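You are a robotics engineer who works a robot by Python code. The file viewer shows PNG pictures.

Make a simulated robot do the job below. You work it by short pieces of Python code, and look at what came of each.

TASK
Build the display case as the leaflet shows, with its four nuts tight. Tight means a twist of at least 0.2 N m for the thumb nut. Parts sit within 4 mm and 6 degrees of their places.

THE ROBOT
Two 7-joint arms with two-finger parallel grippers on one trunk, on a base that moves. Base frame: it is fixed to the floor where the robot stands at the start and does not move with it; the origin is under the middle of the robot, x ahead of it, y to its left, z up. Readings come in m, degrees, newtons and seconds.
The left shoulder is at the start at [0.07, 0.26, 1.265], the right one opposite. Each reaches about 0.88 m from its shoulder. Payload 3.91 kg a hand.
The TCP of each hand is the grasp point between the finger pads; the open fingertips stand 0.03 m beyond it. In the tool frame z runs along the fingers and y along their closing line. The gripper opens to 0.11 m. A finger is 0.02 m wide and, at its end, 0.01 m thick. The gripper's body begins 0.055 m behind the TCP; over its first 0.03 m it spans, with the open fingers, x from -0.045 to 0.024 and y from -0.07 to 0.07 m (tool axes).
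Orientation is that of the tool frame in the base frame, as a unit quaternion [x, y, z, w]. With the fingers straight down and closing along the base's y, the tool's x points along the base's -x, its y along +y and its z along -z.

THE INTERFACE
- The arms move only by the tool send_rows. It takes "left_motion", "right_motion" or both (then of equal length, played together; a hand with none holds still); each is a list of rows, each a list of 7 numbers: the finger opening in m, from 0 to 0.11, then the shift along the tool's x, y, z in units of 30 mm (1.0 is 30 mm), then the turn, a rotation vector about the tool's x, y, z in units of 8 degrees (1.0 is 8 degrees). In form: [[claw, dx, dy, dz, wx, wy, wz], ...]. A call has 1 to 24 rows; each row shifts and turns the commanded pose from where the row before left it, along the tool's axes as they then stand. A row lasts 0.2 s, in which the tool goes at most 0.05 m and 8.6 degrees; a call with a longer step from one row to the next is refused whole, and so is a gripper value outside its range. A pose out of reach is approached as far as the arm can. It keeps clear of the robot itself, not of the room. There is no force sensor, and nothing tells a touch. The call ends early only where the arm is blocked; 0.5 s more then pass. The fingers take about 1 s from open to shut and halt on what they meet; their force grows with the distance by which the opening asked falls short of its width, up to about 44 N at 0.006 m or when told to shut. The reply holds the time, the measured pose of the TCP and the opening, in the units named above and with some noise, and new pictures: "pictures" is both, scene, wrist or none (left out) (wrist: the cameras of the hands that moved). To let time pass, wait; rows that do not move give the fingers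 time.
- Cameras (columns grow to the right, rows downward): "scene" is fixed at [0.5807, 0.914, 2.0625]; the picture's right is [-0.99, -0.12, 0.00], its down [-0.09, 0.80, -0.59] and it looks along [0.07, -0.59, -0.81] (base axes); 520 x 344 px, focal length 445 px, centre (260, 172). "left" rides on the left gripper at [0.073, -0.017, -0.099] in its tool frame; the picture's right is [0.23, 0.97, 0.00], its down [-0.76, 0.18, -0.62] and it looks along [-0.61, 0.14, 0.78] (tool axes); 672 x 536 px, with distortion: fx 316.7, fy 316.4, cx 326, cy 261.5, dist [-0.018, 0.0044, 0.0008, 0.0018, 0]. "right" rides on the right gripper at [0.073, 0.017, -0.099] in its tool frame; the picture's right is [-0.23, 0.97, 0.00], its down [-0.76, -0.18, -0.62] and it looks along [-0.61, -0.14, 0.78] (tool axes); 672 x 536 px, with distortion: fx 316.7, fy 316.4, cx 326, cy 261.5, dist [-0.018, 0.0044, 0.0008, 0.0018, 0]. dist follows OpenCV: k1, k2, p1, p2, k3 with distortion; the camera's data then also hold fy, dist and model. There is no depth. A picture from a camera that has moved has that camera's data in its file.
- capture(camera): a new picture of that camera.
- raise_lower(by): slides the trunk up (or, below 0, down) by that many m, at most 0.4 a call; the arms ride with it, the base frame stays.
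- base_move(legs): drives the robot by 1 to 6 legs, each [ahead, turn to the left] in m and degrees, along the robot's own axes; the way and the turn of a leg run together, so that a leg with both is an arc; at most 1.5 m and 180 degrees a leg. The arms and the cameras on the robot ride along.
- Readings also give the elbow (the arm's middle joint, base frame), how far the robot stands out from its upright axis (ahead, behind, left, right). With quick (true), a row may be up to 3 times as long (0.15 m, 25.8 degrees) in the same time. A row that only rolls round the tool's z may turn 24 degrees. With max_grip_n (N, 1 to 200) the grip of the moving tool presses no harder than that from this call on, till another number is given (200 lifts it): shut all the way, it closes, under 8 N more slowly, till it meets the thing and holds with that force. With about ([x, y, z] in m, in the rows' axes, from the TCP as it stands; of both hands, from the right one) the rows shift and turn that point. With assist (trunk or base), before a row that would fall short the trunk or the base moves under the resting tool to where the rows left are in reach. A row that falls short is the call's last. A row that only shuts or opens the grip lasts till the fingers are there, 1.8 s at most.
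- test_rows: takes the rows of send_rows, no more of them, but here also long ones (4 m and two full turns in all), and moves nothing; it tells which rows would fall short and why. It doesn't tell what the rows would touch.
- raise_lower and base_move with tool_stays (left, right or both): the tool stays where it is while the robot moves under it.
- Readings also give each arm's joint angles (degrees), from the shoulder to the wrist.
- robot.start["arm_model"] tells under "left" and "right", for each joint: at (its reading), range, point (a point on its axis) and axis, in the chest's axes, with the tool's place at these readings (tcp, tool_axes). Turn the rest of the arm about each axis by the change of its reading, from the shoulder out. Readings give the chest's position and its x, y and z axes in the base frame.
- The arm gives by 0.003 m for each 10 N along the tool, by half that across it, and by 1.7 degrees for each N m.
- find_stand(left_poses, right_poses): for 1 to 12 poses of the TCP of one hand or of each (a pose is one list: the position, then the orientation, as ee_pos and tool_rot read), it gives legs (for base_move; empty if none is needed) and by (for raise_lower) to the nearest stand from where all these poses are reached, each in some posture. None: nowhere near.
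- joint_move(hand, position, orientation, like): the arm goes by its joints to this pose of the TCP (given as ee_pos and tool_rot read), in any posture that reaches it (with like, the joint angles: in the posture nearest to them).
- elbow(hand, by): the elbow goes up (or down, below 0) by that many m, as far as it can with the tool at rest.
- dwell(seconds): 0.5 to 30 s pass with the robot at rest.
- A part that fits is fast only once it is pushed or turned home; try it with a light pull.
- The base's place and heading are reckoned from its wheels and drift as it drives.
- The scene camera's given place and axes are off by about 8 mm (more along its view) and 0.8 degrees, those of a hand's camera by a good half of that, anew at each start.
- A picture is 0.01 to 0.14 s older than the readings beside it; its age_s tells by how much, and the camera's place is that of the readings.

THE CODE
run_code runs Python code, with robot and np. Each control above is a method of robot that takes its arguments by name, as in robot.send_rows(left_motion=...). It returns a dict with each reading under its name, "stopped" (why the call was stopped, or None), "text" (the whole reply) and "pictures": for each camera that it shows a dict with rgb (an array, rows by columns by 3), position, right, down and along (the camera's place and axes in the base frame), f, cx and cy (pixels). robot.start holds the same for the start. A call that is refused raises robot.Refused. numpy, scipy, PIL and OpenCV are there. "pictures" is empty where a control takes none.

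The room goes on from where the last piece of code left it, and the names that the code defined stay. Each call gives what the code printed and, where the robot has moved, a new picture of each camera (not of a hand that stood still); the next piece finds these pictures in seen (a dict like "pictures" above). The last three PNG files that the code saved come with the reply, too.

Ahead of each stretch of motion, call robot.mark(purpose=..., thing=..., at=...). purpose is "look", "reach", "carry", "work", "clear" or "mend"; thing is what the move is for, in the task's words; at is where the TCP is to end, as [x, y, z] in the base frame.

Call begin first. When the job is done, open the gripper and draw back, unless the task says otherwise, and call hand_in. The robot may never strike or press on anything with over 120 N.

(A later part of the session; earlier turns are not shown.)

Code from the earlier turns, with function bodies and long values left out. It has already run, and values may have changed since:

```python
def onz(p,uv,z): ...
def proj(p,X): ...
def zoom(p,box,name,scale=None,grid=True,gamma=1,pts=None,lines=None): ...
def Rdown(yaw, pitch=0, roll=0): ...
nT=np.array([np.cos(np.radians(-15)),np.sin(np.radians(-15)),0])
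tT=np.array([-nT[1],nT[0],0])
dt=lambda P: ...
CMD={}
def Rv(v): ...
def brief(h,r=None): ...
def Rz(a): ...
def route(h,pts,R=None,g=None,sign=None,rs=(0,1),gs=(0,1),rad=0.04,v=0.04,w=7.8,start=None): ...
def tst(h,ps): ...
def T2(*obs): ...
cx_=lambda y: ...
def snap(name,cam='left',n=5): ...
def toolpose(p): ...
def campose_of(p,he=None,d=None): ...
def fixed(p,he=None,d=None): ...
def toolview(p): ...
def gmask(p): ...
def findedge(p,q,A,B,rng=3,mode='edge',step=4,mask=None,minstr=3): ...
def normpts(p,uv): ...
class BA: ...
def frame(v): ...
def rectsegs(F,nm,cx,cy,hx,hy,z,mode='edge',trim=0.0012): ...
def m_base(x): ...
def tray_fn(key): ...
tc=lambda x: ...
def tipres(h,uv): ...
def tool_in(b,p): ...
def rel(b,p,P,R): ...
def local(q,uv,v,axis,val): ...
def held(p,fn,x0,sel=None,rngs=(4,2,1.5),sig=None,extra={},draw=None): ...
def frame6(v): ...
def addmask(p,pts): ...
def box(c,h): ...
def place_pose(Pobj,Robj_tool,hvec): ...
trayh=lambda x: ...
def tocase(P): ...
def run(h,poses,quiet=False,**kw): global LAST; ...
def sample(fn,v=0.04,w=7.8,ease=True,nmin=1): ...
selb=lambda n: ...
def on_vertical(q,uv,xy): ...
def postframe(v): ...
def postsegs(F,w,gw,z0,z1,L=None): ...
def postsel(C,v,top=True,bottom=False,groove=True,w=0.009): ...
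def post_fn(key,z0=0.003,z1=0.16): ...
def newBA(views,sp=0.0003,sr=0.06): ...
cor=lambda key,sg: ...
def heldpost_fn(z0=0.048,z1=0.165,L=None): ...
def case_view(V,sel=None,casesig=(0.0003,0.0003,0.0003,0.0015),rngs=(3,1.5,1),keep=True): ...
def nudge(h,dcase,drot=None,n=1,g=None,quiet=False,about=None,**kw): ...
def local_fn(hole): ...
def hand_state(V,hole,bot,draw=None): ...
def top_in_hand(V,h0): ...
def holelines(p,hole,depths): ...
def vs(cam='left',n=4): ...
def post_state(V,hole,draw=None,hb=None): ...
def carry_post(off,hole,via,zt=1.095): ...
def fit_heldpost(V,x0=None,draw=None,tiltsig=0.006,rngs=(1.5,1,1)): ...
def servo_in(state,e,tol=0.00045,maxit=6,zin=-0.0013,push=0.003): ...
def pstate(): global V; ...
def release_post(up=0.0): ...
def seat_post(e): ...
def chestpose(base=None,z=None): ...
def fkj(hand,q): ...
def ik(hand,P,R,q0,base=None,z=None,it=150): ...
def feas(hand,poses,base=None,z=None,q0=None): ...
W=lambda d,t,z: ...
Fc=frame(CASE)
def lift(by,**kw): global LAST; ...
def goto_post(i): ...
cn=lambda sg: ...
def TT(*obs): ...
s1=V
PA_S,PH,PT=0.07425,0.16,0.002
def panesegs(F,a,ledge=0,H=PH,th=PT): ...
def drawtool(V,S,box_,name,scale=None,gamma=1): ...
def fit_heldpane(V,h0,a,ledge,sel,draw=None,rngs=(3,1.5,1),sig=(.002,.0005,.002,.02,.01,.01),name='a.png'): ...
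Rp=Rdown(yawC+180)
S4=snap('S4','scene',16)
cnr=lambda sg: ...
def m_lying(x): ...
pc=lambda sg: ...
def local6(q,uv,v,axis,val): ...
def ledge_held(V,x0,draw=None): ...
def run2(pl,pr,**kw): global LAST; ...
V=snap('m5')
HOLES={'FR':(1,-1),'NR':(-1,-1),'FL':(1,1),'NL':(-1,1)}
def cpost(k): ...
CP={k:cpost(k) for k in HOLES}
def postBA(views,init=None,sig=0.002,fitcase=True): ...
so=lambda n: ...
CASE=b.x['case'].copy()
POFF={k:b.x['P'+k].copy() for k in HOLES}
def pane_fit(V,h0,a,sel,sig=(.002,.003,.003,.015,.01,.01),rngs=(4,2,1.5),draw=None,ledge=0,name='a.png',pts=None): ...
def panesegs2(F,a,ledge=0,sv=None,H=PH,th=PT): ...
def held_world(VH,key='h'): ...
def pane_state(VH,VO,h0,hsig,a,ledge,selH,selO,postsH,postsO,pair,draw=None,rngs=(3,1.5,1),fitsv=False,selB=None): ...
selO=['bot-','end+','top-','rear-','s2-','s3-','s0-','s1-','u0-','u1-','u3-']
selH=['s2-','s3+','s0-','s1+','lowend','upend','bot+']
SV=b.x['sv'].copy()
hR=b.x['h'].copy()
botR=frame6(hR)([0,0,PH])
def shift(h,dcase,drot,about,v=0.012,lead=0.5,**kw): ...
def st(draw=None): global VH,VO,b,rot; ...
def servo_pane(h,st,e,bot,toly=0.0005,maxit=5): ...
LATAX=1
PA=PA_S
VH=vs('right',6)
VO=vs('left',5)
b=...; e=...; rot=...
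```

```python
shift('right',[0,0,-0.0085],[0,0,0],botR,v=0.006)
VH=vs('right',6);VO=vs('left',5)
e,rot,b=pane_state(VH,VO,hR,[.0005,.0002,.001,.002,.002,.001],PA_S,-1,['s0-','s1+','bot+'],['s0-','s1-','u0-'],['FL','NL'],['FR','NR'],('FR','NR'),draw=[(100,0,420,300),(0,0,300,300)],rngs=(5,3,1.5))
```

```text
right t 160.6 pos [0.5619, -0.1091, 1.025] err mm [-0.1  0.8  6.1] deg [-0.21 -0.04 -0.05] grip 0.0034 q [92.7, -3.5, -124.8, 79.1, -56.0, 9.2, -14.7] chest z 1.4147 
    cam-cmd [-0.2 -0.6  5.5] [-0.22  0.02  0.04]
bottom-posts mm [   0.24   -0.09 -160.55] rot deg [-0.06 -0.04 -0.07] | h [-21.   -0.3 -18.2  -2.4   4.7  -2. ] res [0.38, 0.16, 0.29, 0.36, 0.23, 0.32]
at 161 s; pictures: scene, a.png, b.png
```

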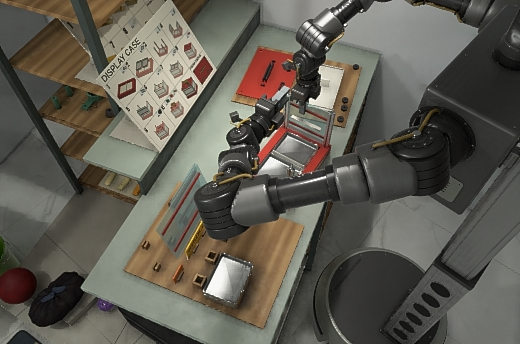

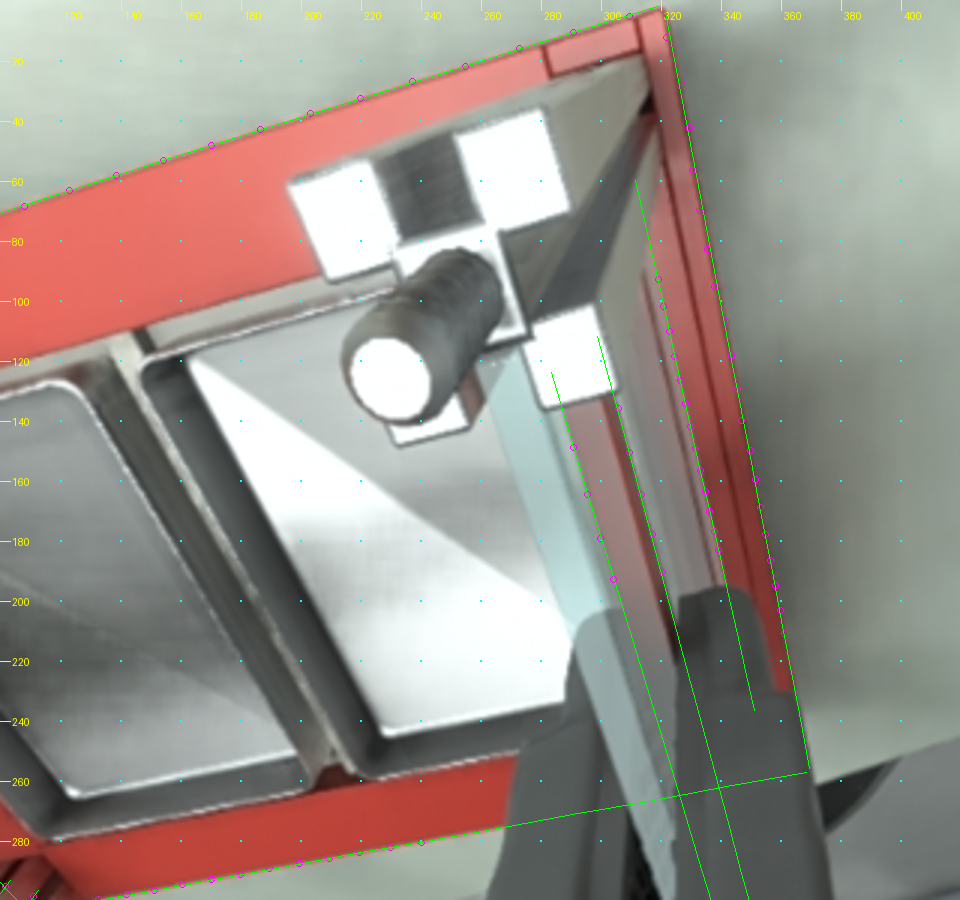

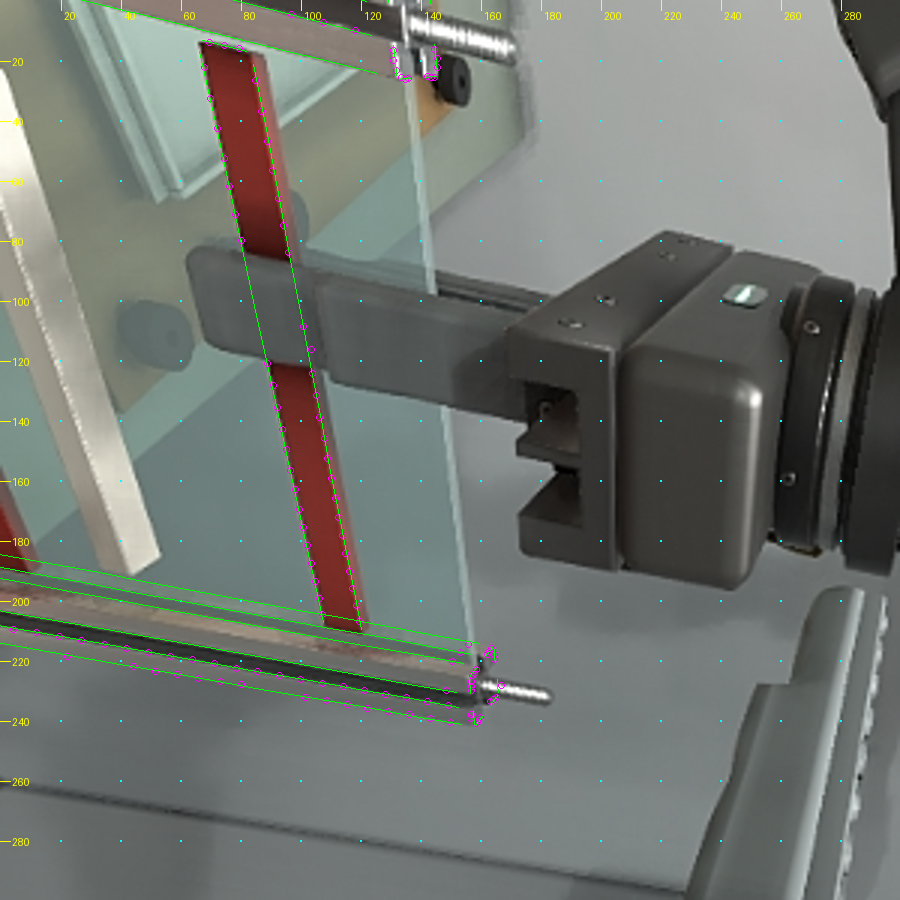

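```python
P,R,g=CMD['right'];robot.mark(purpose='clear',thing='side pane',at=[float(P[0]),float(P[1]),1.28])
P=P+[0,0,0.004]
run('right',[(P,R,0.0),(P,R,0.025),(P,R,0.025)],quiet=True)
lean=np.arctan2(0.7929-0.753,0.9995-0.8455);print(np.degrees(lean))
Rf=Rv(tT*lean)@Rdown(75);upf=-Rf[:,2]
topf=W(0.7948,0.533,0.9992);Pf=topf-upf*0.015
for z in (1.41,1.36,1.31,1.27):
    print(z,feas('left',[('pre',Pf+upf*0.075,Rf),('grip',Pf,Rf),('park',W(0.7954,0.693,0.99),Rdown(75)),('parkhi',W(0.7954,0.693,1.02),Rdown(75)),('s1',W(0.8,0.42,0.99),Rdown(75)),('s1hi',W(0.78,0.42,1.25),Rdown(75)),('sL',Fc([0.02,.125,0.33]),Rp),('sLlo',Fc([0.02,.125,0.143]),Rp),('regrip',W(0.8,0.645,0.98),Rdown(75))],z=z,q0=[92,53,-120,56,-66,17,-100]))
```

```text
14.525416465768437
1.41 pre:X41 grip:2(j3) park:15(j7) parkhi:14(j7) s1:25(j5) s1hi:12(j5) sL:21(j5) sLlo:23(j5) regrip:19(j7)
1.36 pre:X35 grip:7(j3) park:13(j7) parkhi:12(j7) s1:22(j5) s1hi:10(j5) sL:21(j5) sLlo:22(j5) regrip:18(j7)
1.31 pre:X64 grip:7(j3) park:12(j7) parkhi:11(j7) s1:19(j5) s1hi:7(j5) sL:20(j5) sLlo:22(j5) regrip:18(j3)
1.27 pre:X116 grip:5(j3) park:11(j7) parkhi:9(j7) s1:17(j5) s1hi:3(j3) sL:19(j5) sLlo:21(j5) regrip:16(j5)
at 162 s; pictures: scene, right
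```

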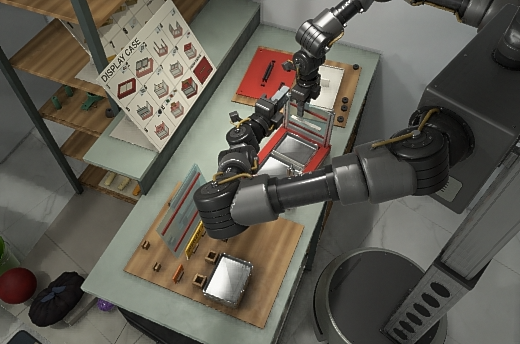

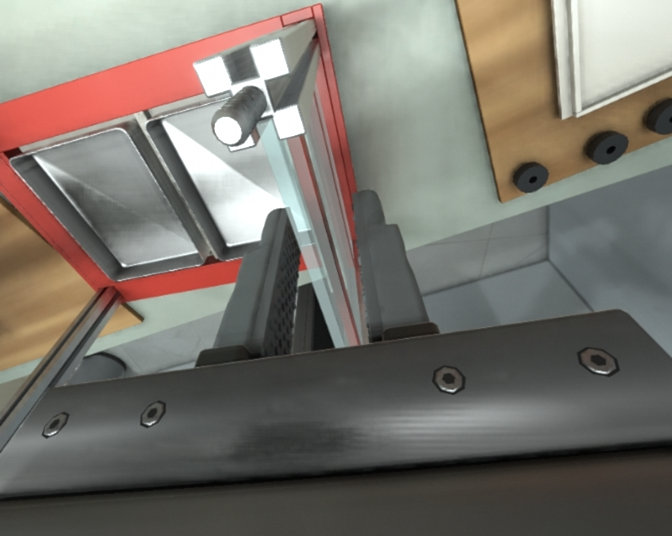

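```python
P=CMD['right'][0];pr=route('right',[[P[0],P[1],1.28]],v=0.035)
tgt=W(0.789,0.533,1.05)
pl=route('left',[[0.72,0.17,1.18],tgt+[-0.01,-0.01,0.08],tgt],Rdown(75),0.032,rad=0.05,rs=(0.05,0.85),sign=1)
robot.mark(purpose='reach',thing='front pane',at=list(map(float,W(0.789,0.533,0.988))))
if 'every' in tst('left',pl):
    run2(pl,pr);f1=snap('f1');r8=snap('r8','right');zoom(f1,(170,0,470,330),'a.png')
```

```text
20 every row is in reach
left t 166.2 pos [0.8997, 0.3105, 1.0506] err mm [-0.4 -0.1  0.6] deg [ 0.07 -0.09 -0.11] grip 0.0312 q [93.3, 47.3, -123.6, 67.1, -61.6, 13.6, -137.8] chest z 1.418 
right t 166.2 pos [0.5631, -0.1105, 1.283] err mm [ 1.1 -0.6  3. ] deg [-0.21 -0.04  0.06] grip 0.0254 q [120.0, 0.4, -113.3, 87.3, -68.4, 31.2, -12.5] chest z 1.418 
f1 cam-cmd [-1.4 -2.  -0.3] [-0.05  0.04 -0.09]
r8 cam-cmd [ 0.2 -0.1  1.4] [-0.18 -0.02 -0.08]
at 166 s; pictures: scene, right, left, a.png
```

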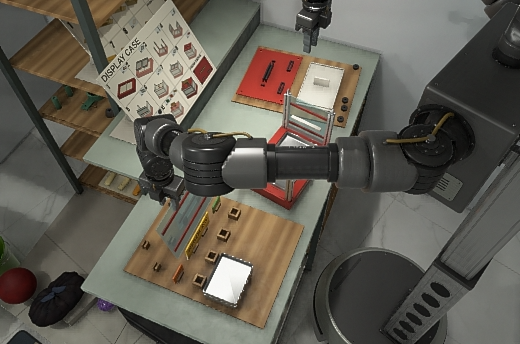

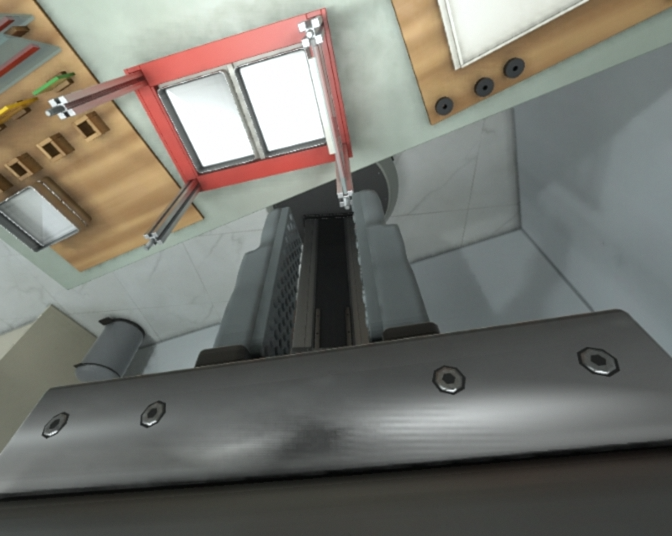

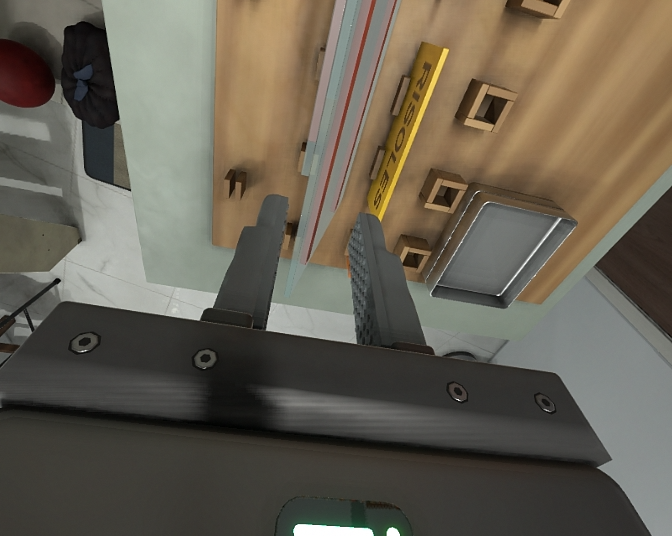

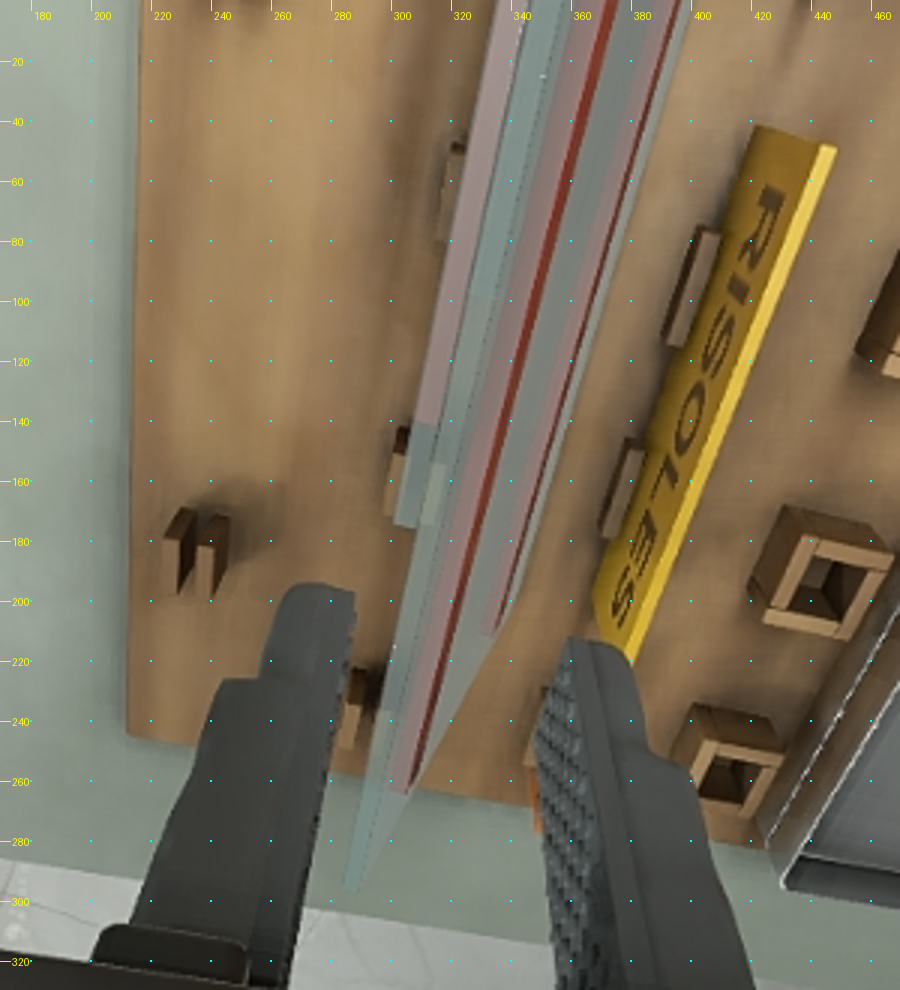

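```python
q_=fixed(f1);print('tool',dt(toolpose(f1)[0]))
print('side pane end',dt(onz(q_,[(300.5,174.5),(308,176),(342,20)],1.004)))
print('front top',dt(onz(q_,[(284,296),(289,297),(309,176),(316.5,177),(345,20),(353,20)],0.9992)),'bottom',dt(onz(q_,[(342,196),(391.5,20)],0.8455)))
zoom(f1,(275,130,330,260),'a.png',8);zoom(s1,(310,60,340,95),'b.png',20)
print('holder tops',dt(onz(q_,[(300,150.5),(297.7,172),(286.3,234),(289.5,234.5),(283,249)],0.869)))
print('from s1',dt(onz(fixed(s1),[(320,71),(319.5,76.5)],0.869)),dt(onz(fixed(s1),[(320,71)],0.8455)))
print('scene',dt(onz(fixed(S4),[(157,265),(173,238)],0.869)))
```

```text
tool [[0.7885 0.5317 1.0501]]
side pane end [[0.801  0.5178 1.004 ]
 [0.7974 0.5177 1.004 ]
 [0.797  0.4564 1.004 ]]
front top [[0.7966 0.6044 0.9992]
 [0.7933 0.6046 0.9992]
 [0.7967 0.5197 0.9992]
 [0.793  0.5194 0.9992]
 [0.7957 0.4561 0.9992]
 [0.7928 0.4554 0.9992]] bottom [[0.752  0.5997 0.8455]
 [0.7534 0.4483 0.8455]]
holder tops [[0.8033 0.5543 0.869 ]
 [0.8018 0.5742 0.869 ]
 [0.8017 0.644  0.869 ]
 [0.7983 0.6439 0.869 ]
 [0.8023 0.6642 0.869 ]]
from s1 [[0.7865 0.6649 0.869 ]
 [0.787  0.661  0.869 ]] [[0.7868 0.6618 0.8455]]
scene [[0.79   0.6496 0.869 ]
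 [0.7889 0.5566 0.869 ]]
at 166 s; pictures: a.png, b.png
```

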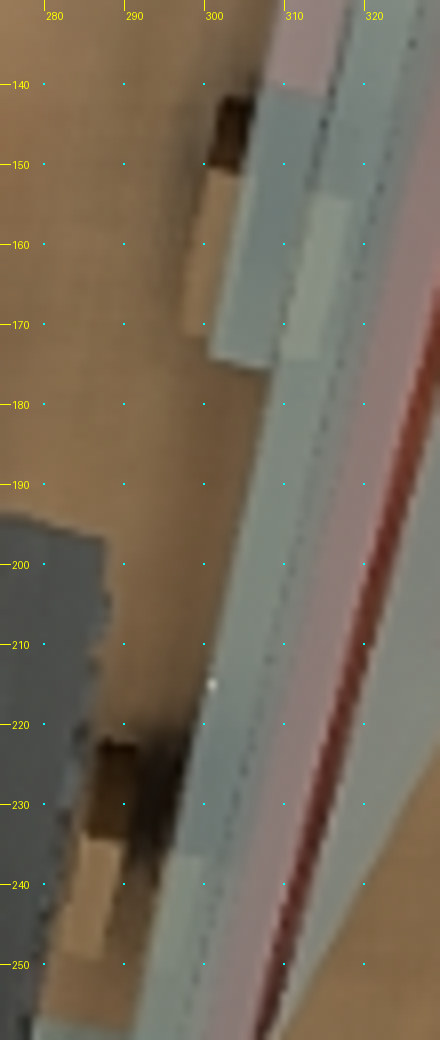

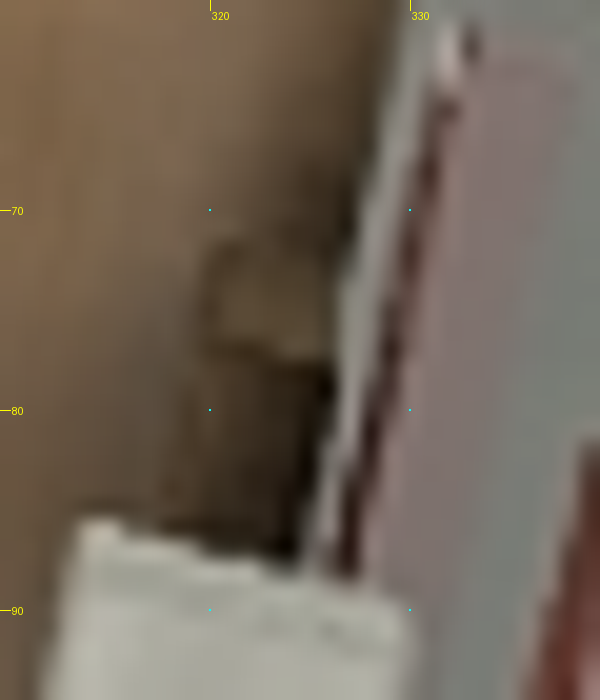

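```python
off=CMD['left'][0]-toolpose(f1)[0];off[2]=0;R=CMD['left'][1];off*=0.5
Pg=W(0.789,0.5365,0.988)+off
ps=route('left',[Pg+[0,0,0.035],Pg],v=0.022,rad=0.02)
def upr(s):
    th=np.radians(14.5)*(1-s);g=0.010+0.022*(1-s);d0=0.789;d1=0.7548
    return (W(d0+(d1-d0)*s,0.5365,0.988-0.001*s)+off,R,g)
ps2=sample(upr,0.008)
Ppark=W(0.7955,0.699,0.987)
ps3=route('left',[ps2[-1][0]+[0,0,0.034],W(0.760,0.699,1.021),Ppark+[0,0,0.032]],start=(ps2[-1][0],R,0.0),v=0.022,rad=0.025)
tst('left',ps+ps2+ps3+route('left',[Ppark],start=ps3[-1]))
run('left',ps+ps2);f2=snap('f2');zoom(f2,(170,0,470,330),'a.png')
```

```text
24 every row is in reach
left t 169.3 pos [0.8686, 0.3206, 0.9881] err mm [ 0.2 -2.8  1.1] deg [ 0.05 -0.25 -0.11] grip 0.0105 q [85.9, 49.5, -122.3, 71.9, -55.3, 7.7, -134.8] chest z 1.4182 
    cam-cmd [-0.9 -4.6  1.1] [ 0.09 -0.06 -0.07]
f2 cam-cmd [-1.1 -4.8  0.9] [ 0.09 -0.06 -0.08]
at 171 s; pictures: scene, left, a.png
```

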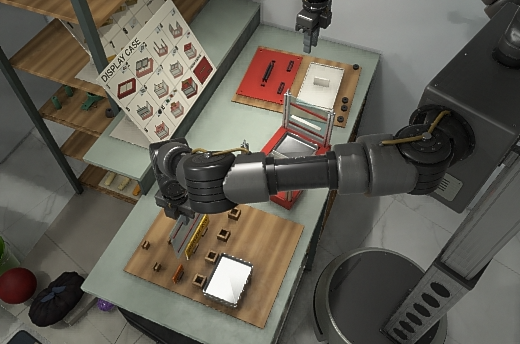

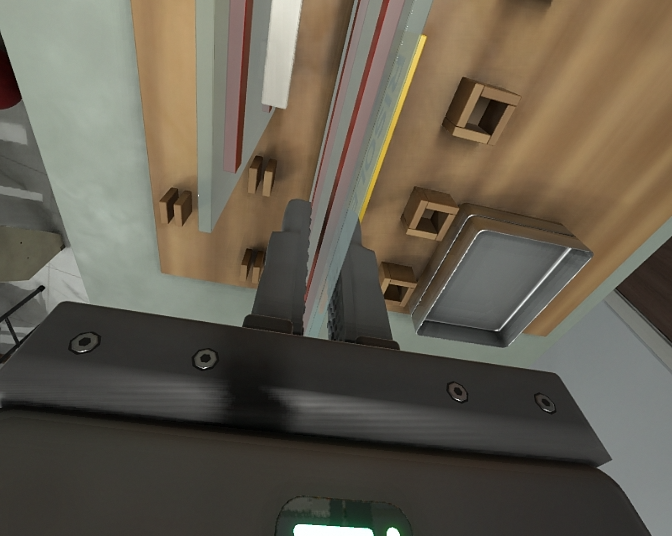

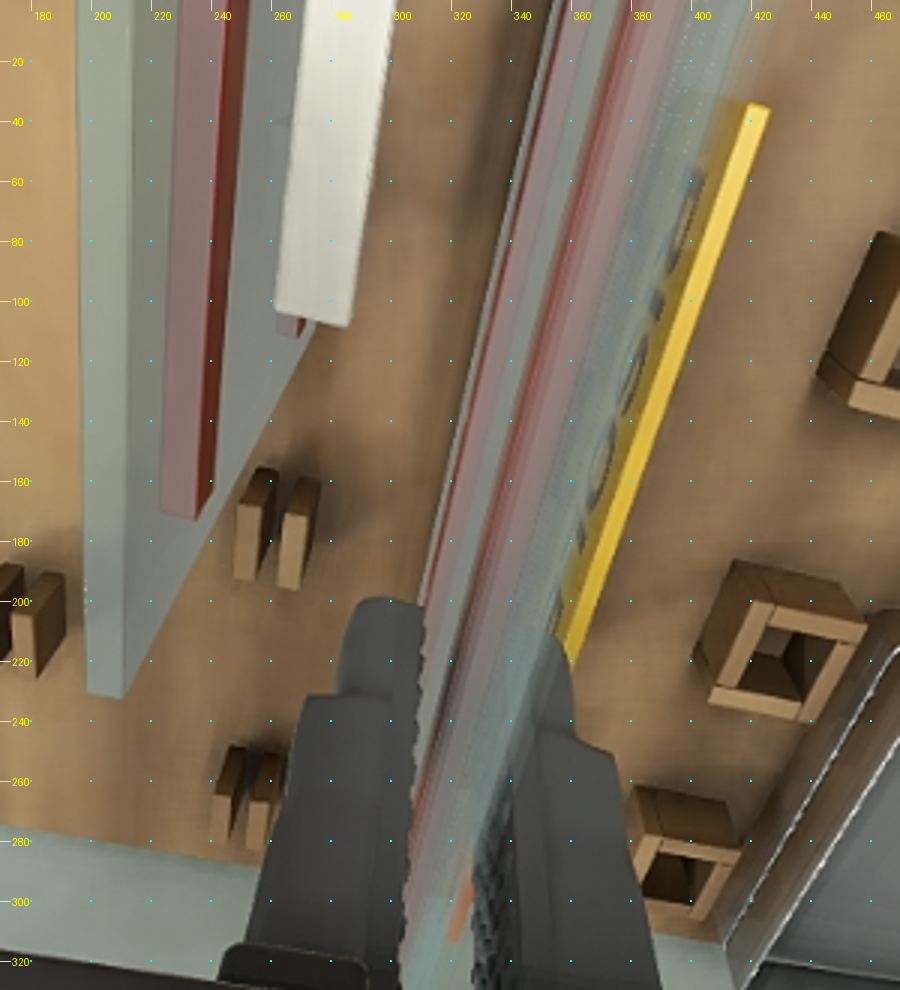

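```python
P,R,g=CMD['left'];run('left',[(P,R,0.0)]*2);f3=snap('f3',n=8)
def holder_fn(key):
    def f(x):
        d0,t1,t2,yw,zt=x[key];gap,th,hl=x['hdim'];S=[]
        for i,t_ in enumerate((t1,t2)):
            for nm,s_ in(('R',1),('F',-1)):
                G=lambda dd,tt:W(d0+dd+yw*(t_+tt-(t1+t2)/2),t_+tt,zt)
                S+=[('%d%sin'%(i,nm),G(s_*gap,-hl+.001),G(s_*gap,hl-.001),'edge'),('%d%sout'%(i,nm),G(s_*(gap+th),-hl+.001),G(s_*(gap+th),hl-.001),'edge'),
                    ('%d%sa'%(i,nm),G(s_*(gap+.001),-hl),G(s_*(gap+th-.001),-hl),'edge'),('%d%sb'%(i,nm),G(s_*(gap+.001),hl),G(s_*(gap+th-.001),hl),'edge')]
        return S
    return f
m_hold=holder_fn('hold')
b=newBA([f3,f1]);b.par('hold',[0.7955,0.564,0.654,0,0.869],[.003,.003,.003,.005,.002]);b.par('hdim',[0.0026,0.005,0.01],.001)
b.add(f3,m_hold,lambda n:n!='1Fout');b.add(f1,m_hold,['0Ra','0Rout','1Ra','1Rin','1Rout']);b.fit((3,1.5,1));b.report();b.draw(f3,(220,140,300,300),'a.png')
HOLD=b.x['hold'].copy();HDIM=b.x['hdim'].copy();f3['d']=b.x['v_f3'].copy()
PA_F=0.11925
drawtool(f3,panesegs2(frame6([0.048,0.0002,-0.0165,0,0,0]),PA_F,0),(280,0,450,230),'b.png')
Pt,Rt=tool_in(b,f3);print(dt(Pt))
```

```text
left t 171.6 pos [0.8681, 0.3208, 0.9885] err mm [-0.3 -2.6  1.5] deg [ 0.07 -0.09 -0.11] grip 0.0037 q [85.9, 49.6, -122.3, 72.1, -55.3, 7.6, -134.7] chest z 1.4182 
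    cam-cmd [-1.5 -4.3 -0.2] [ 0.07 -0.08 -0.13]
f3 cam-cmd [-1.8 -4.4 -0.3] [ 0.07 -0.08 -0.13]
v_f3 [-0.3   0.07 -0.05  0.01  0.34  0.69] +- [0.56 0.56 0.67 2.03 2.03 1.86]
v_f1 [ 0.31 -0.07  0.   -0.11 -0.51 -0.12] +- [0.55 0.56 0.68 1.97 1.98 1.97]
hold [795.31 563.76 654.1    3.35 869.38] +- [0.56 0.87 1.5  2.27 1.65]
hdim [2.73 5.4  9.66] +- [0.11 0.16 0.12]
[('f3', 52, 0.17), ('f1', 9, 0.13)]
[[0.7548 0.5336 0.9876]]
at 172 s; pictures: scene, left, a.png, b.png
```

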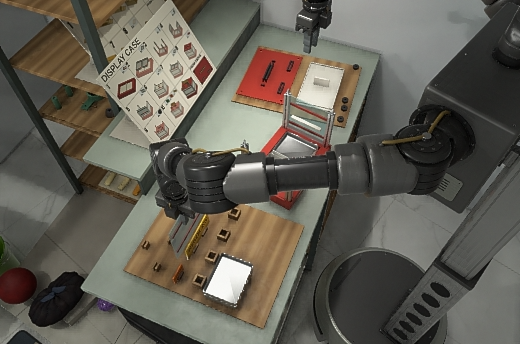

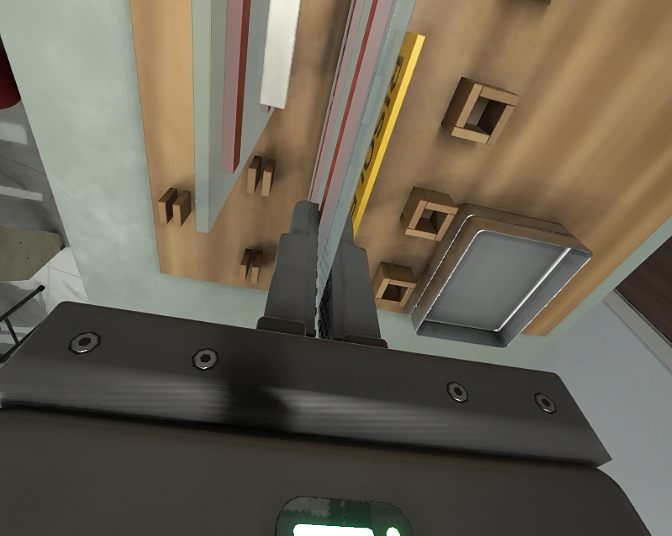

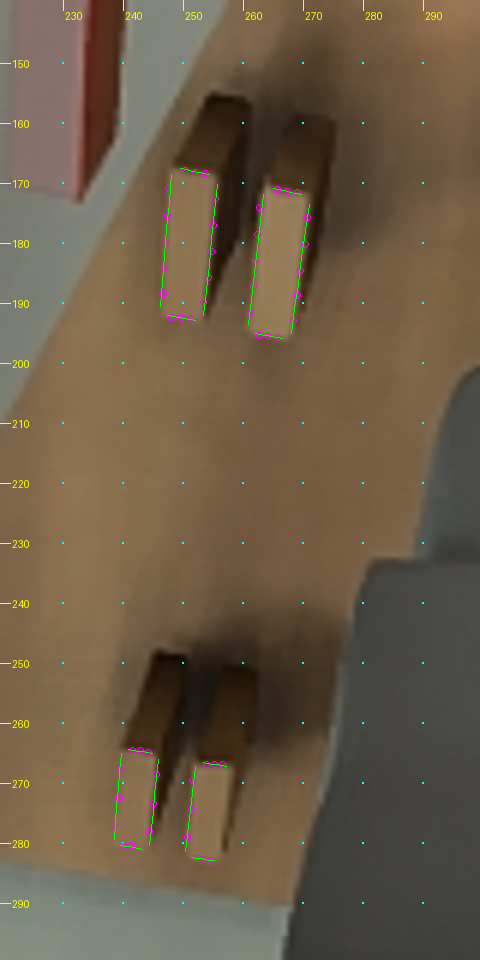

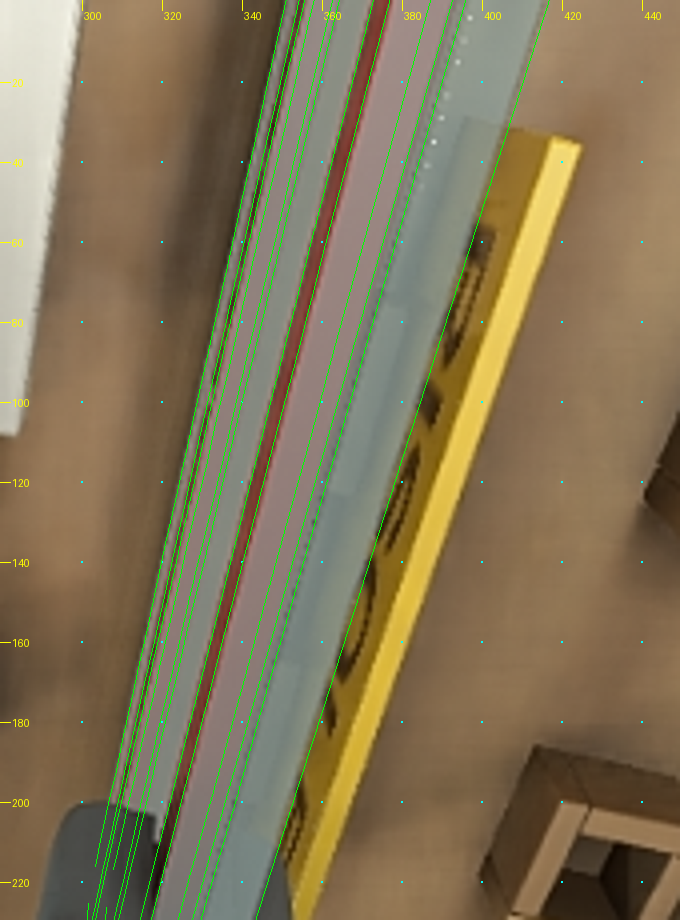

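```python
P,R,g=CMD['left'];off=P-Pt
Ppark=W(0.7955,0.5336+0.164,0.9876)+off
robot.mark(purpose='carry',thing='front pane',at=list(map(float,Ppark)))
ps3=route('left',[P+[0,0,0.035],P+W(0.002,0.164,0.035),Ppark+[0,0,0.031]],v=0.022,rad=0.022)
if 'every' in tst('left',ps3+route('left',[Ppark],start=ps3[-1])):
    run('left',ps3);f4=snap('f4',n=8);q_=fixed(f4)
    zoom(f4,(290,20,380,150),'a.png',lines=[proj(q_,[s_[1],s_[2]]) for s_ in m_hold({'hold':HOLD,'hdim':HDIM})]);print(dt(toolpose(f4)[0]))
```

```text
16 every row is in reach
left t 174.9 pos [0.9506, 0.4695, 1.0176] err mm [ 0.5 -1.8 -0.4] deg [-0.02 -0.16 -0.27] grip 0.0037 q [85.2, 51.4, -130.5, 41.1, -55.0, 29.4, -160.2] chest z 1.4182 
    cam-cmd [ 0.2 -3.2 -0. ] [-0.1  -0.17 -0.19]
f4 cam-cmd [-0.3 -3.   0.1] [-0.1  -0.17 -0.19]
[[0.7967 0.6988 1.0178]]
at 175 s; pictures: scene, left, a.png
```

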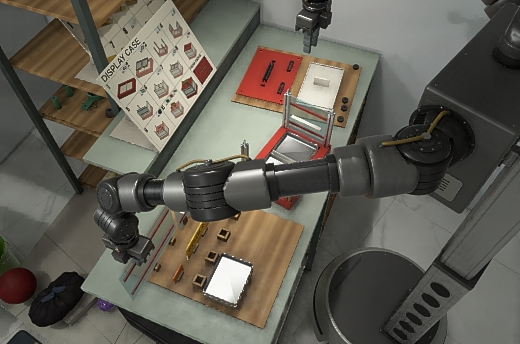

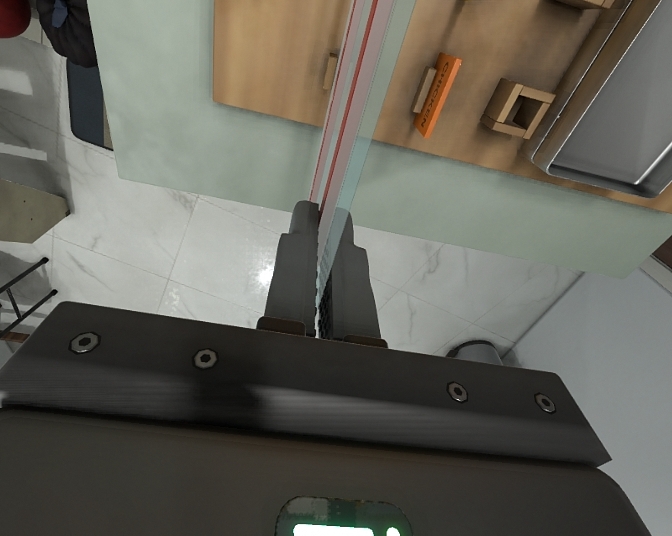

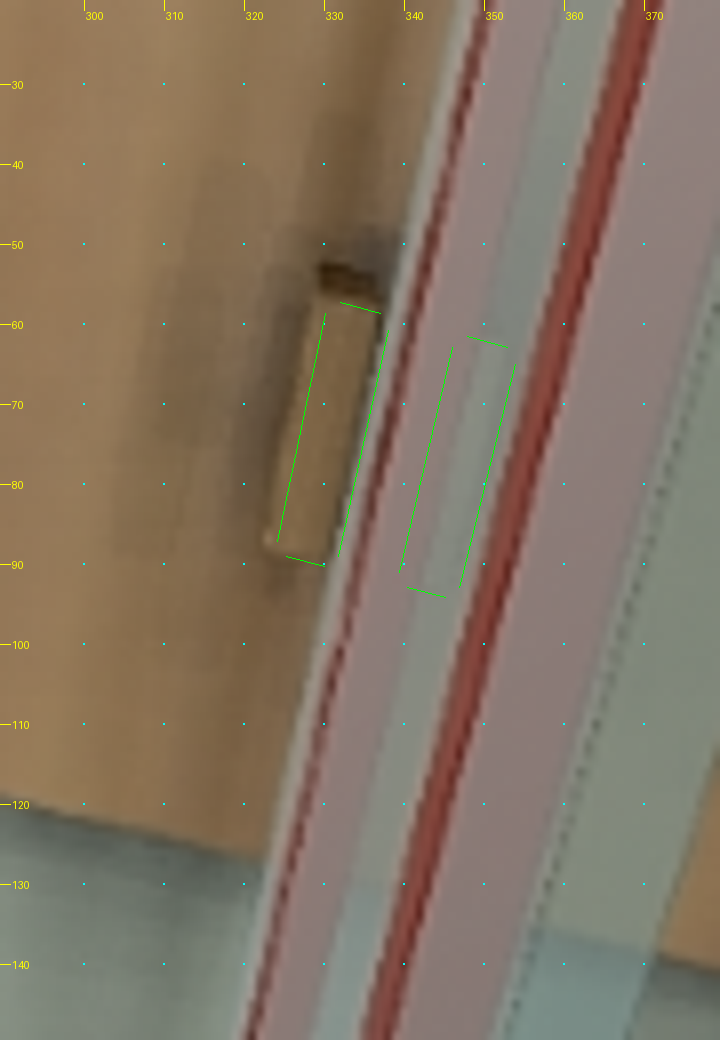

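```python
def park_state(draw=False):
    global V
    V=vs('left',6);b=newBA([V]);b.par('hold',HOLD,1e-6);b.par('hdim',HDIM,1e-6)
    b.add(V,m_hold,['1Rout','1Ra','1Rb','1Rin'],0.3);b.fit((2.5,1.5,1));Pt,Rt=tool_in(b,V)
    hh=pane_fit(V,[0.048,0.0002,-0.0165,0,0,0],PA_F,['bot-','top+'],sig=(1e-4,.0002,.0005,.002,1e-4,.002),rngs=(1.5,1))
    F=frame6(hh);A=dt(Pt+F([[0.045,0,0.16],[0.135,0,0.16]]-np.array([0.048,0,0]))@Rt.T)
    e=A[:,0]-(HOLD[0]+0.0015*np.array([0.045,-0.045]));print('depth err at blocks mm',(e*1000).round(2),'z',(A[:,2]-HOLD[4]).round(4),'t',A[:,1].round(3))
    if draw: b.draw(V,(290,20,380,150),'a.png')
    return e,(A[:,2]-HOLD[4]).mean()
def park_move(e,dz,k=0.85,n=1):
    P,R,g=CMD['left'];yw=-(e[1]-e[0])/0.09*k*0.8;d=-e.mean()*k
    R2=Rv([0,0,yw])@R;ab=np.array([0.09,0,0.143])
    P2=P+d*nT+[0,0,dz]+(R-R2)@ab
    run('left',[(P+(P2-P)*i/n,R2,g) for i in range(1,n+1)])
e,z=park_state()
park_move(e,-(z-0.001));e,z=park_state(True)
```

```text
pane [ 48.     0.2  -16.5    0.06  -0.    -0.03] +- [0.1 0.2 0.5 1.3 0.1 1.9] corners [[167.25, 0.18, 143.5], [-71.25, 0.19, 143.5]] [(9, 0.08)]
depth err at blocks mm [0.83 0.64] z [0.0047 0.0047] t [0.654 0.564]
left t 175.5 pos [0.9501, 0.4694, 1.0144] err mm [ 0.7 -2.1  0.1] deg [-0.02 -0.16 -0.36] grip 0.0037 q [84.7, 51.2, -130.4, 40.8, -54.6, 29.5, -160.0] chest z 1.4182 
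    cam-cmd [ 1.1 -4.  -0.5] [-0.16 -0.12 -0.29]
pane [ 48.     0.2  -16.5    0.03  -0.    -0.1 ] +- [0.1 0.2 0.5 1.3 0.1 1.9] corners [[167.25, 0.18, 143.5], [-71.25, 0.2, 143.5]] [(10, 0.1)]
depth err at blocks mm [0.68 0.48] z [0.0006 0.0008] t [0.654 0.564]
at 175 s; pictures: scene, left, a.png
```

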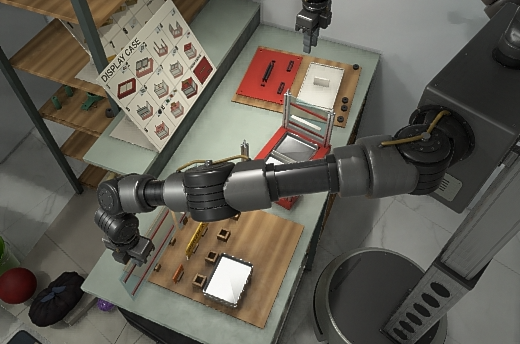

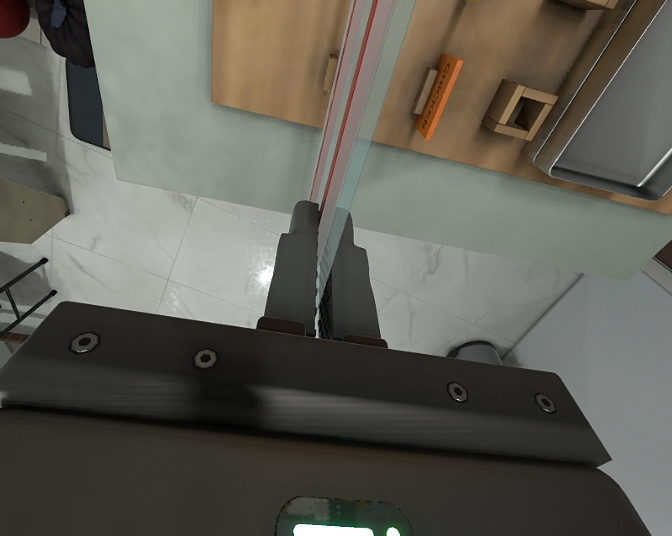

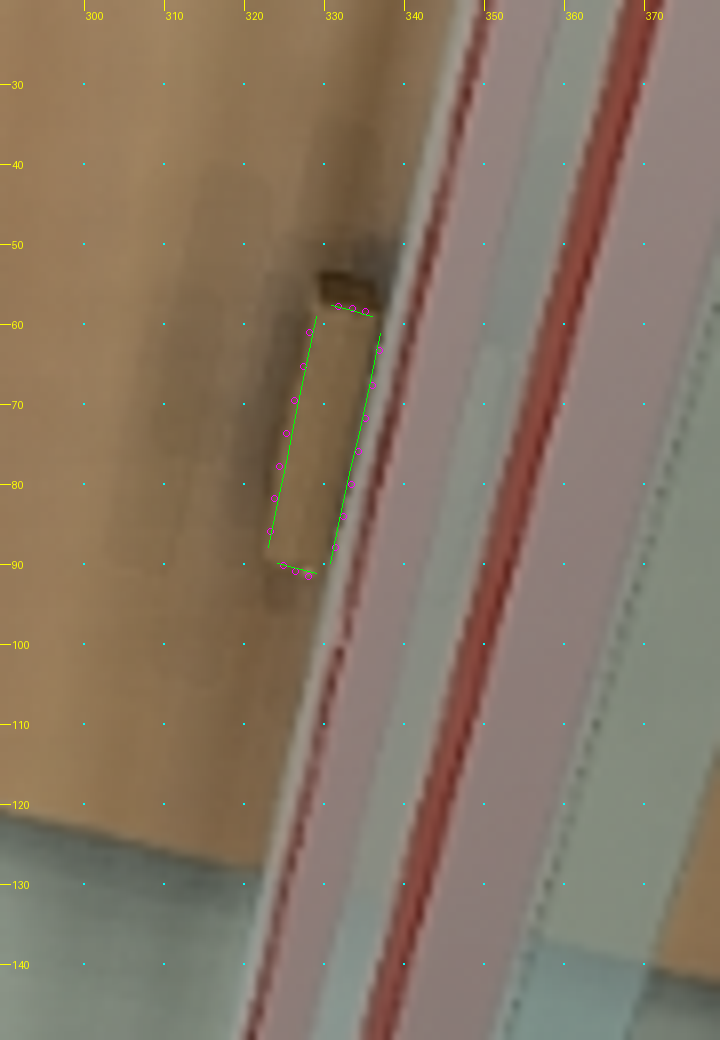

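```python
park_move(e,-0.008,k=0.9,n=2);e,z=park_state()
if z<-0.005:
    P,R,g=CMD['left'];run('left',route('left',[P-[0,0,0.0245+z+0.001]],v=0.008));e,z=park_state(True)
```

```text
left t 176.1 pos [0.9489, 0.4703, 1.007] err mm [ 0.2 -1.4  0.7] deg [-0.02 -0.16 -0.29] grip 0.0037 q [83.4, 51.1, -130.1, 40.3, -53.6, 29.5, -159.7] chest z 1.4186 
    cam-cmd [ 0.5 -3.  -0.6] [-0.18 -0.18 -0.28]
pane [ 48.     0.2  -16.5    0.07   0.     0.02] +- [0.1 0.2 0.5 1.3 0.1 1.9] corners [[167.25, 0.19, 143.5], [-71.25, 0.18, 143.5]] [(11, 0.07)]
depth err at blocks mm [0.34 0.32] z [-0.0068 -0.0067] t [0.654 0.564]
left t 177.4 pos [0.9486, 0.4693, 0.9887] err mm [-0.1 -2.4  1.1] deg [-0.2  -0.3  -0.45] grip 0.0037 q [80.4, 49.7, -130.0, 37.6, -51.3, 30.8, -159.0] chest z 1.4186 
    cam-cmd [ 0.9 -4.1  0.5] [-0.15 -0.37 -0.38]
pane [ 48.     0.2  -16.5   -0.01   0.     0.18] +- [0.1 0.2 0.5 1.3 0.1 1.9] corners [[167.25, 0.22, 143.5], [-71.25, 0.18, 143.5]] [(12, 0.29)]
depth err at blocks mm [-0.13 -0.4 ] z [-0.0245 -0.0244] t [0.653 0.563]
at 177 s; pictures: scene, left, a.png
```

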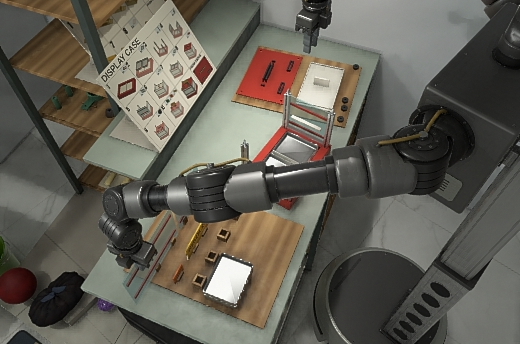

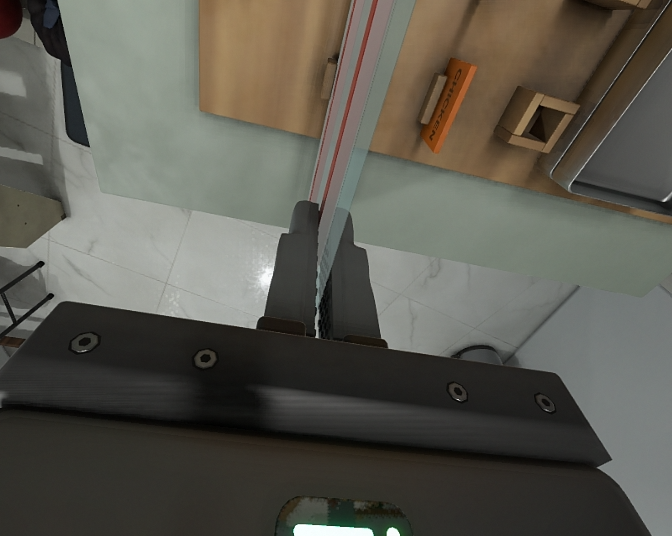

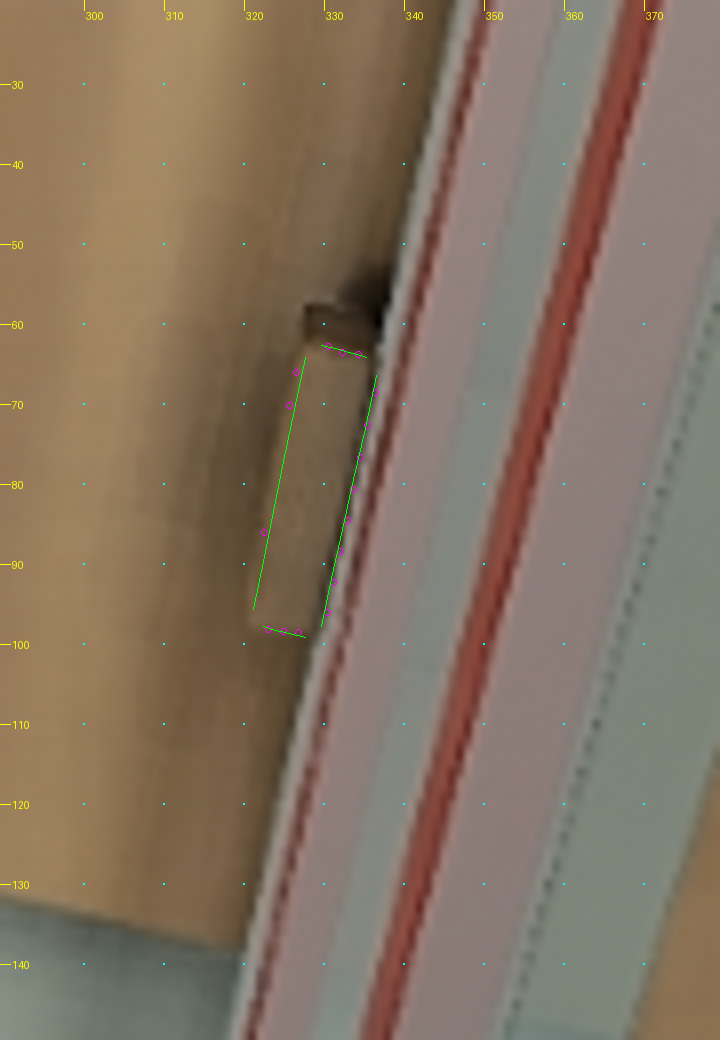

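```python
import inspect
Sx=vs('scene',6);VL=vs('left');VR=vs('right')
zoom(Sx,(0,0,520,344),'a.png',scale=3,grid=False);zoom(VL,(0,0,672,536),'b.png',scale=2,grid=False);zoom(VR,(0,0,672,536),'c.png',scale=2,grid=False)
print(selH,selO,PH,SV,CP.keys(),POFF,HOLES)
```

```text
['s2-', 's3+', 's0-', 's1+', 'lowend', 'upend', 'bot+'] ['bot-', 'end+', 'top-', 'rear-', 's2-', 's3-', 's0-', 's1-', 'u0-', 'u1-', 'u3-'] 0.16 [0.0311 0.0413] dict_keys(['FR', 'NR', 'FL', 'NL']) {'FR': array([-0.0001, -0.0002, -0.0004,  0.0033]), 'NR': array([-0.0001, -0.0002, -0.    , -0.0002]), 'FL': array([-0.0001, -0.0004,  0.    , -0.0017]), 'NL': array([ 0.0001, -0.0004, -0.0002, -0.0063])} {'FR': (1, -1), 'NR': (-1, -1), 'FL': (1, 1), 'NL': (-1, 1)}
at 177 s; pictures: a.png, b.png, c.png
```

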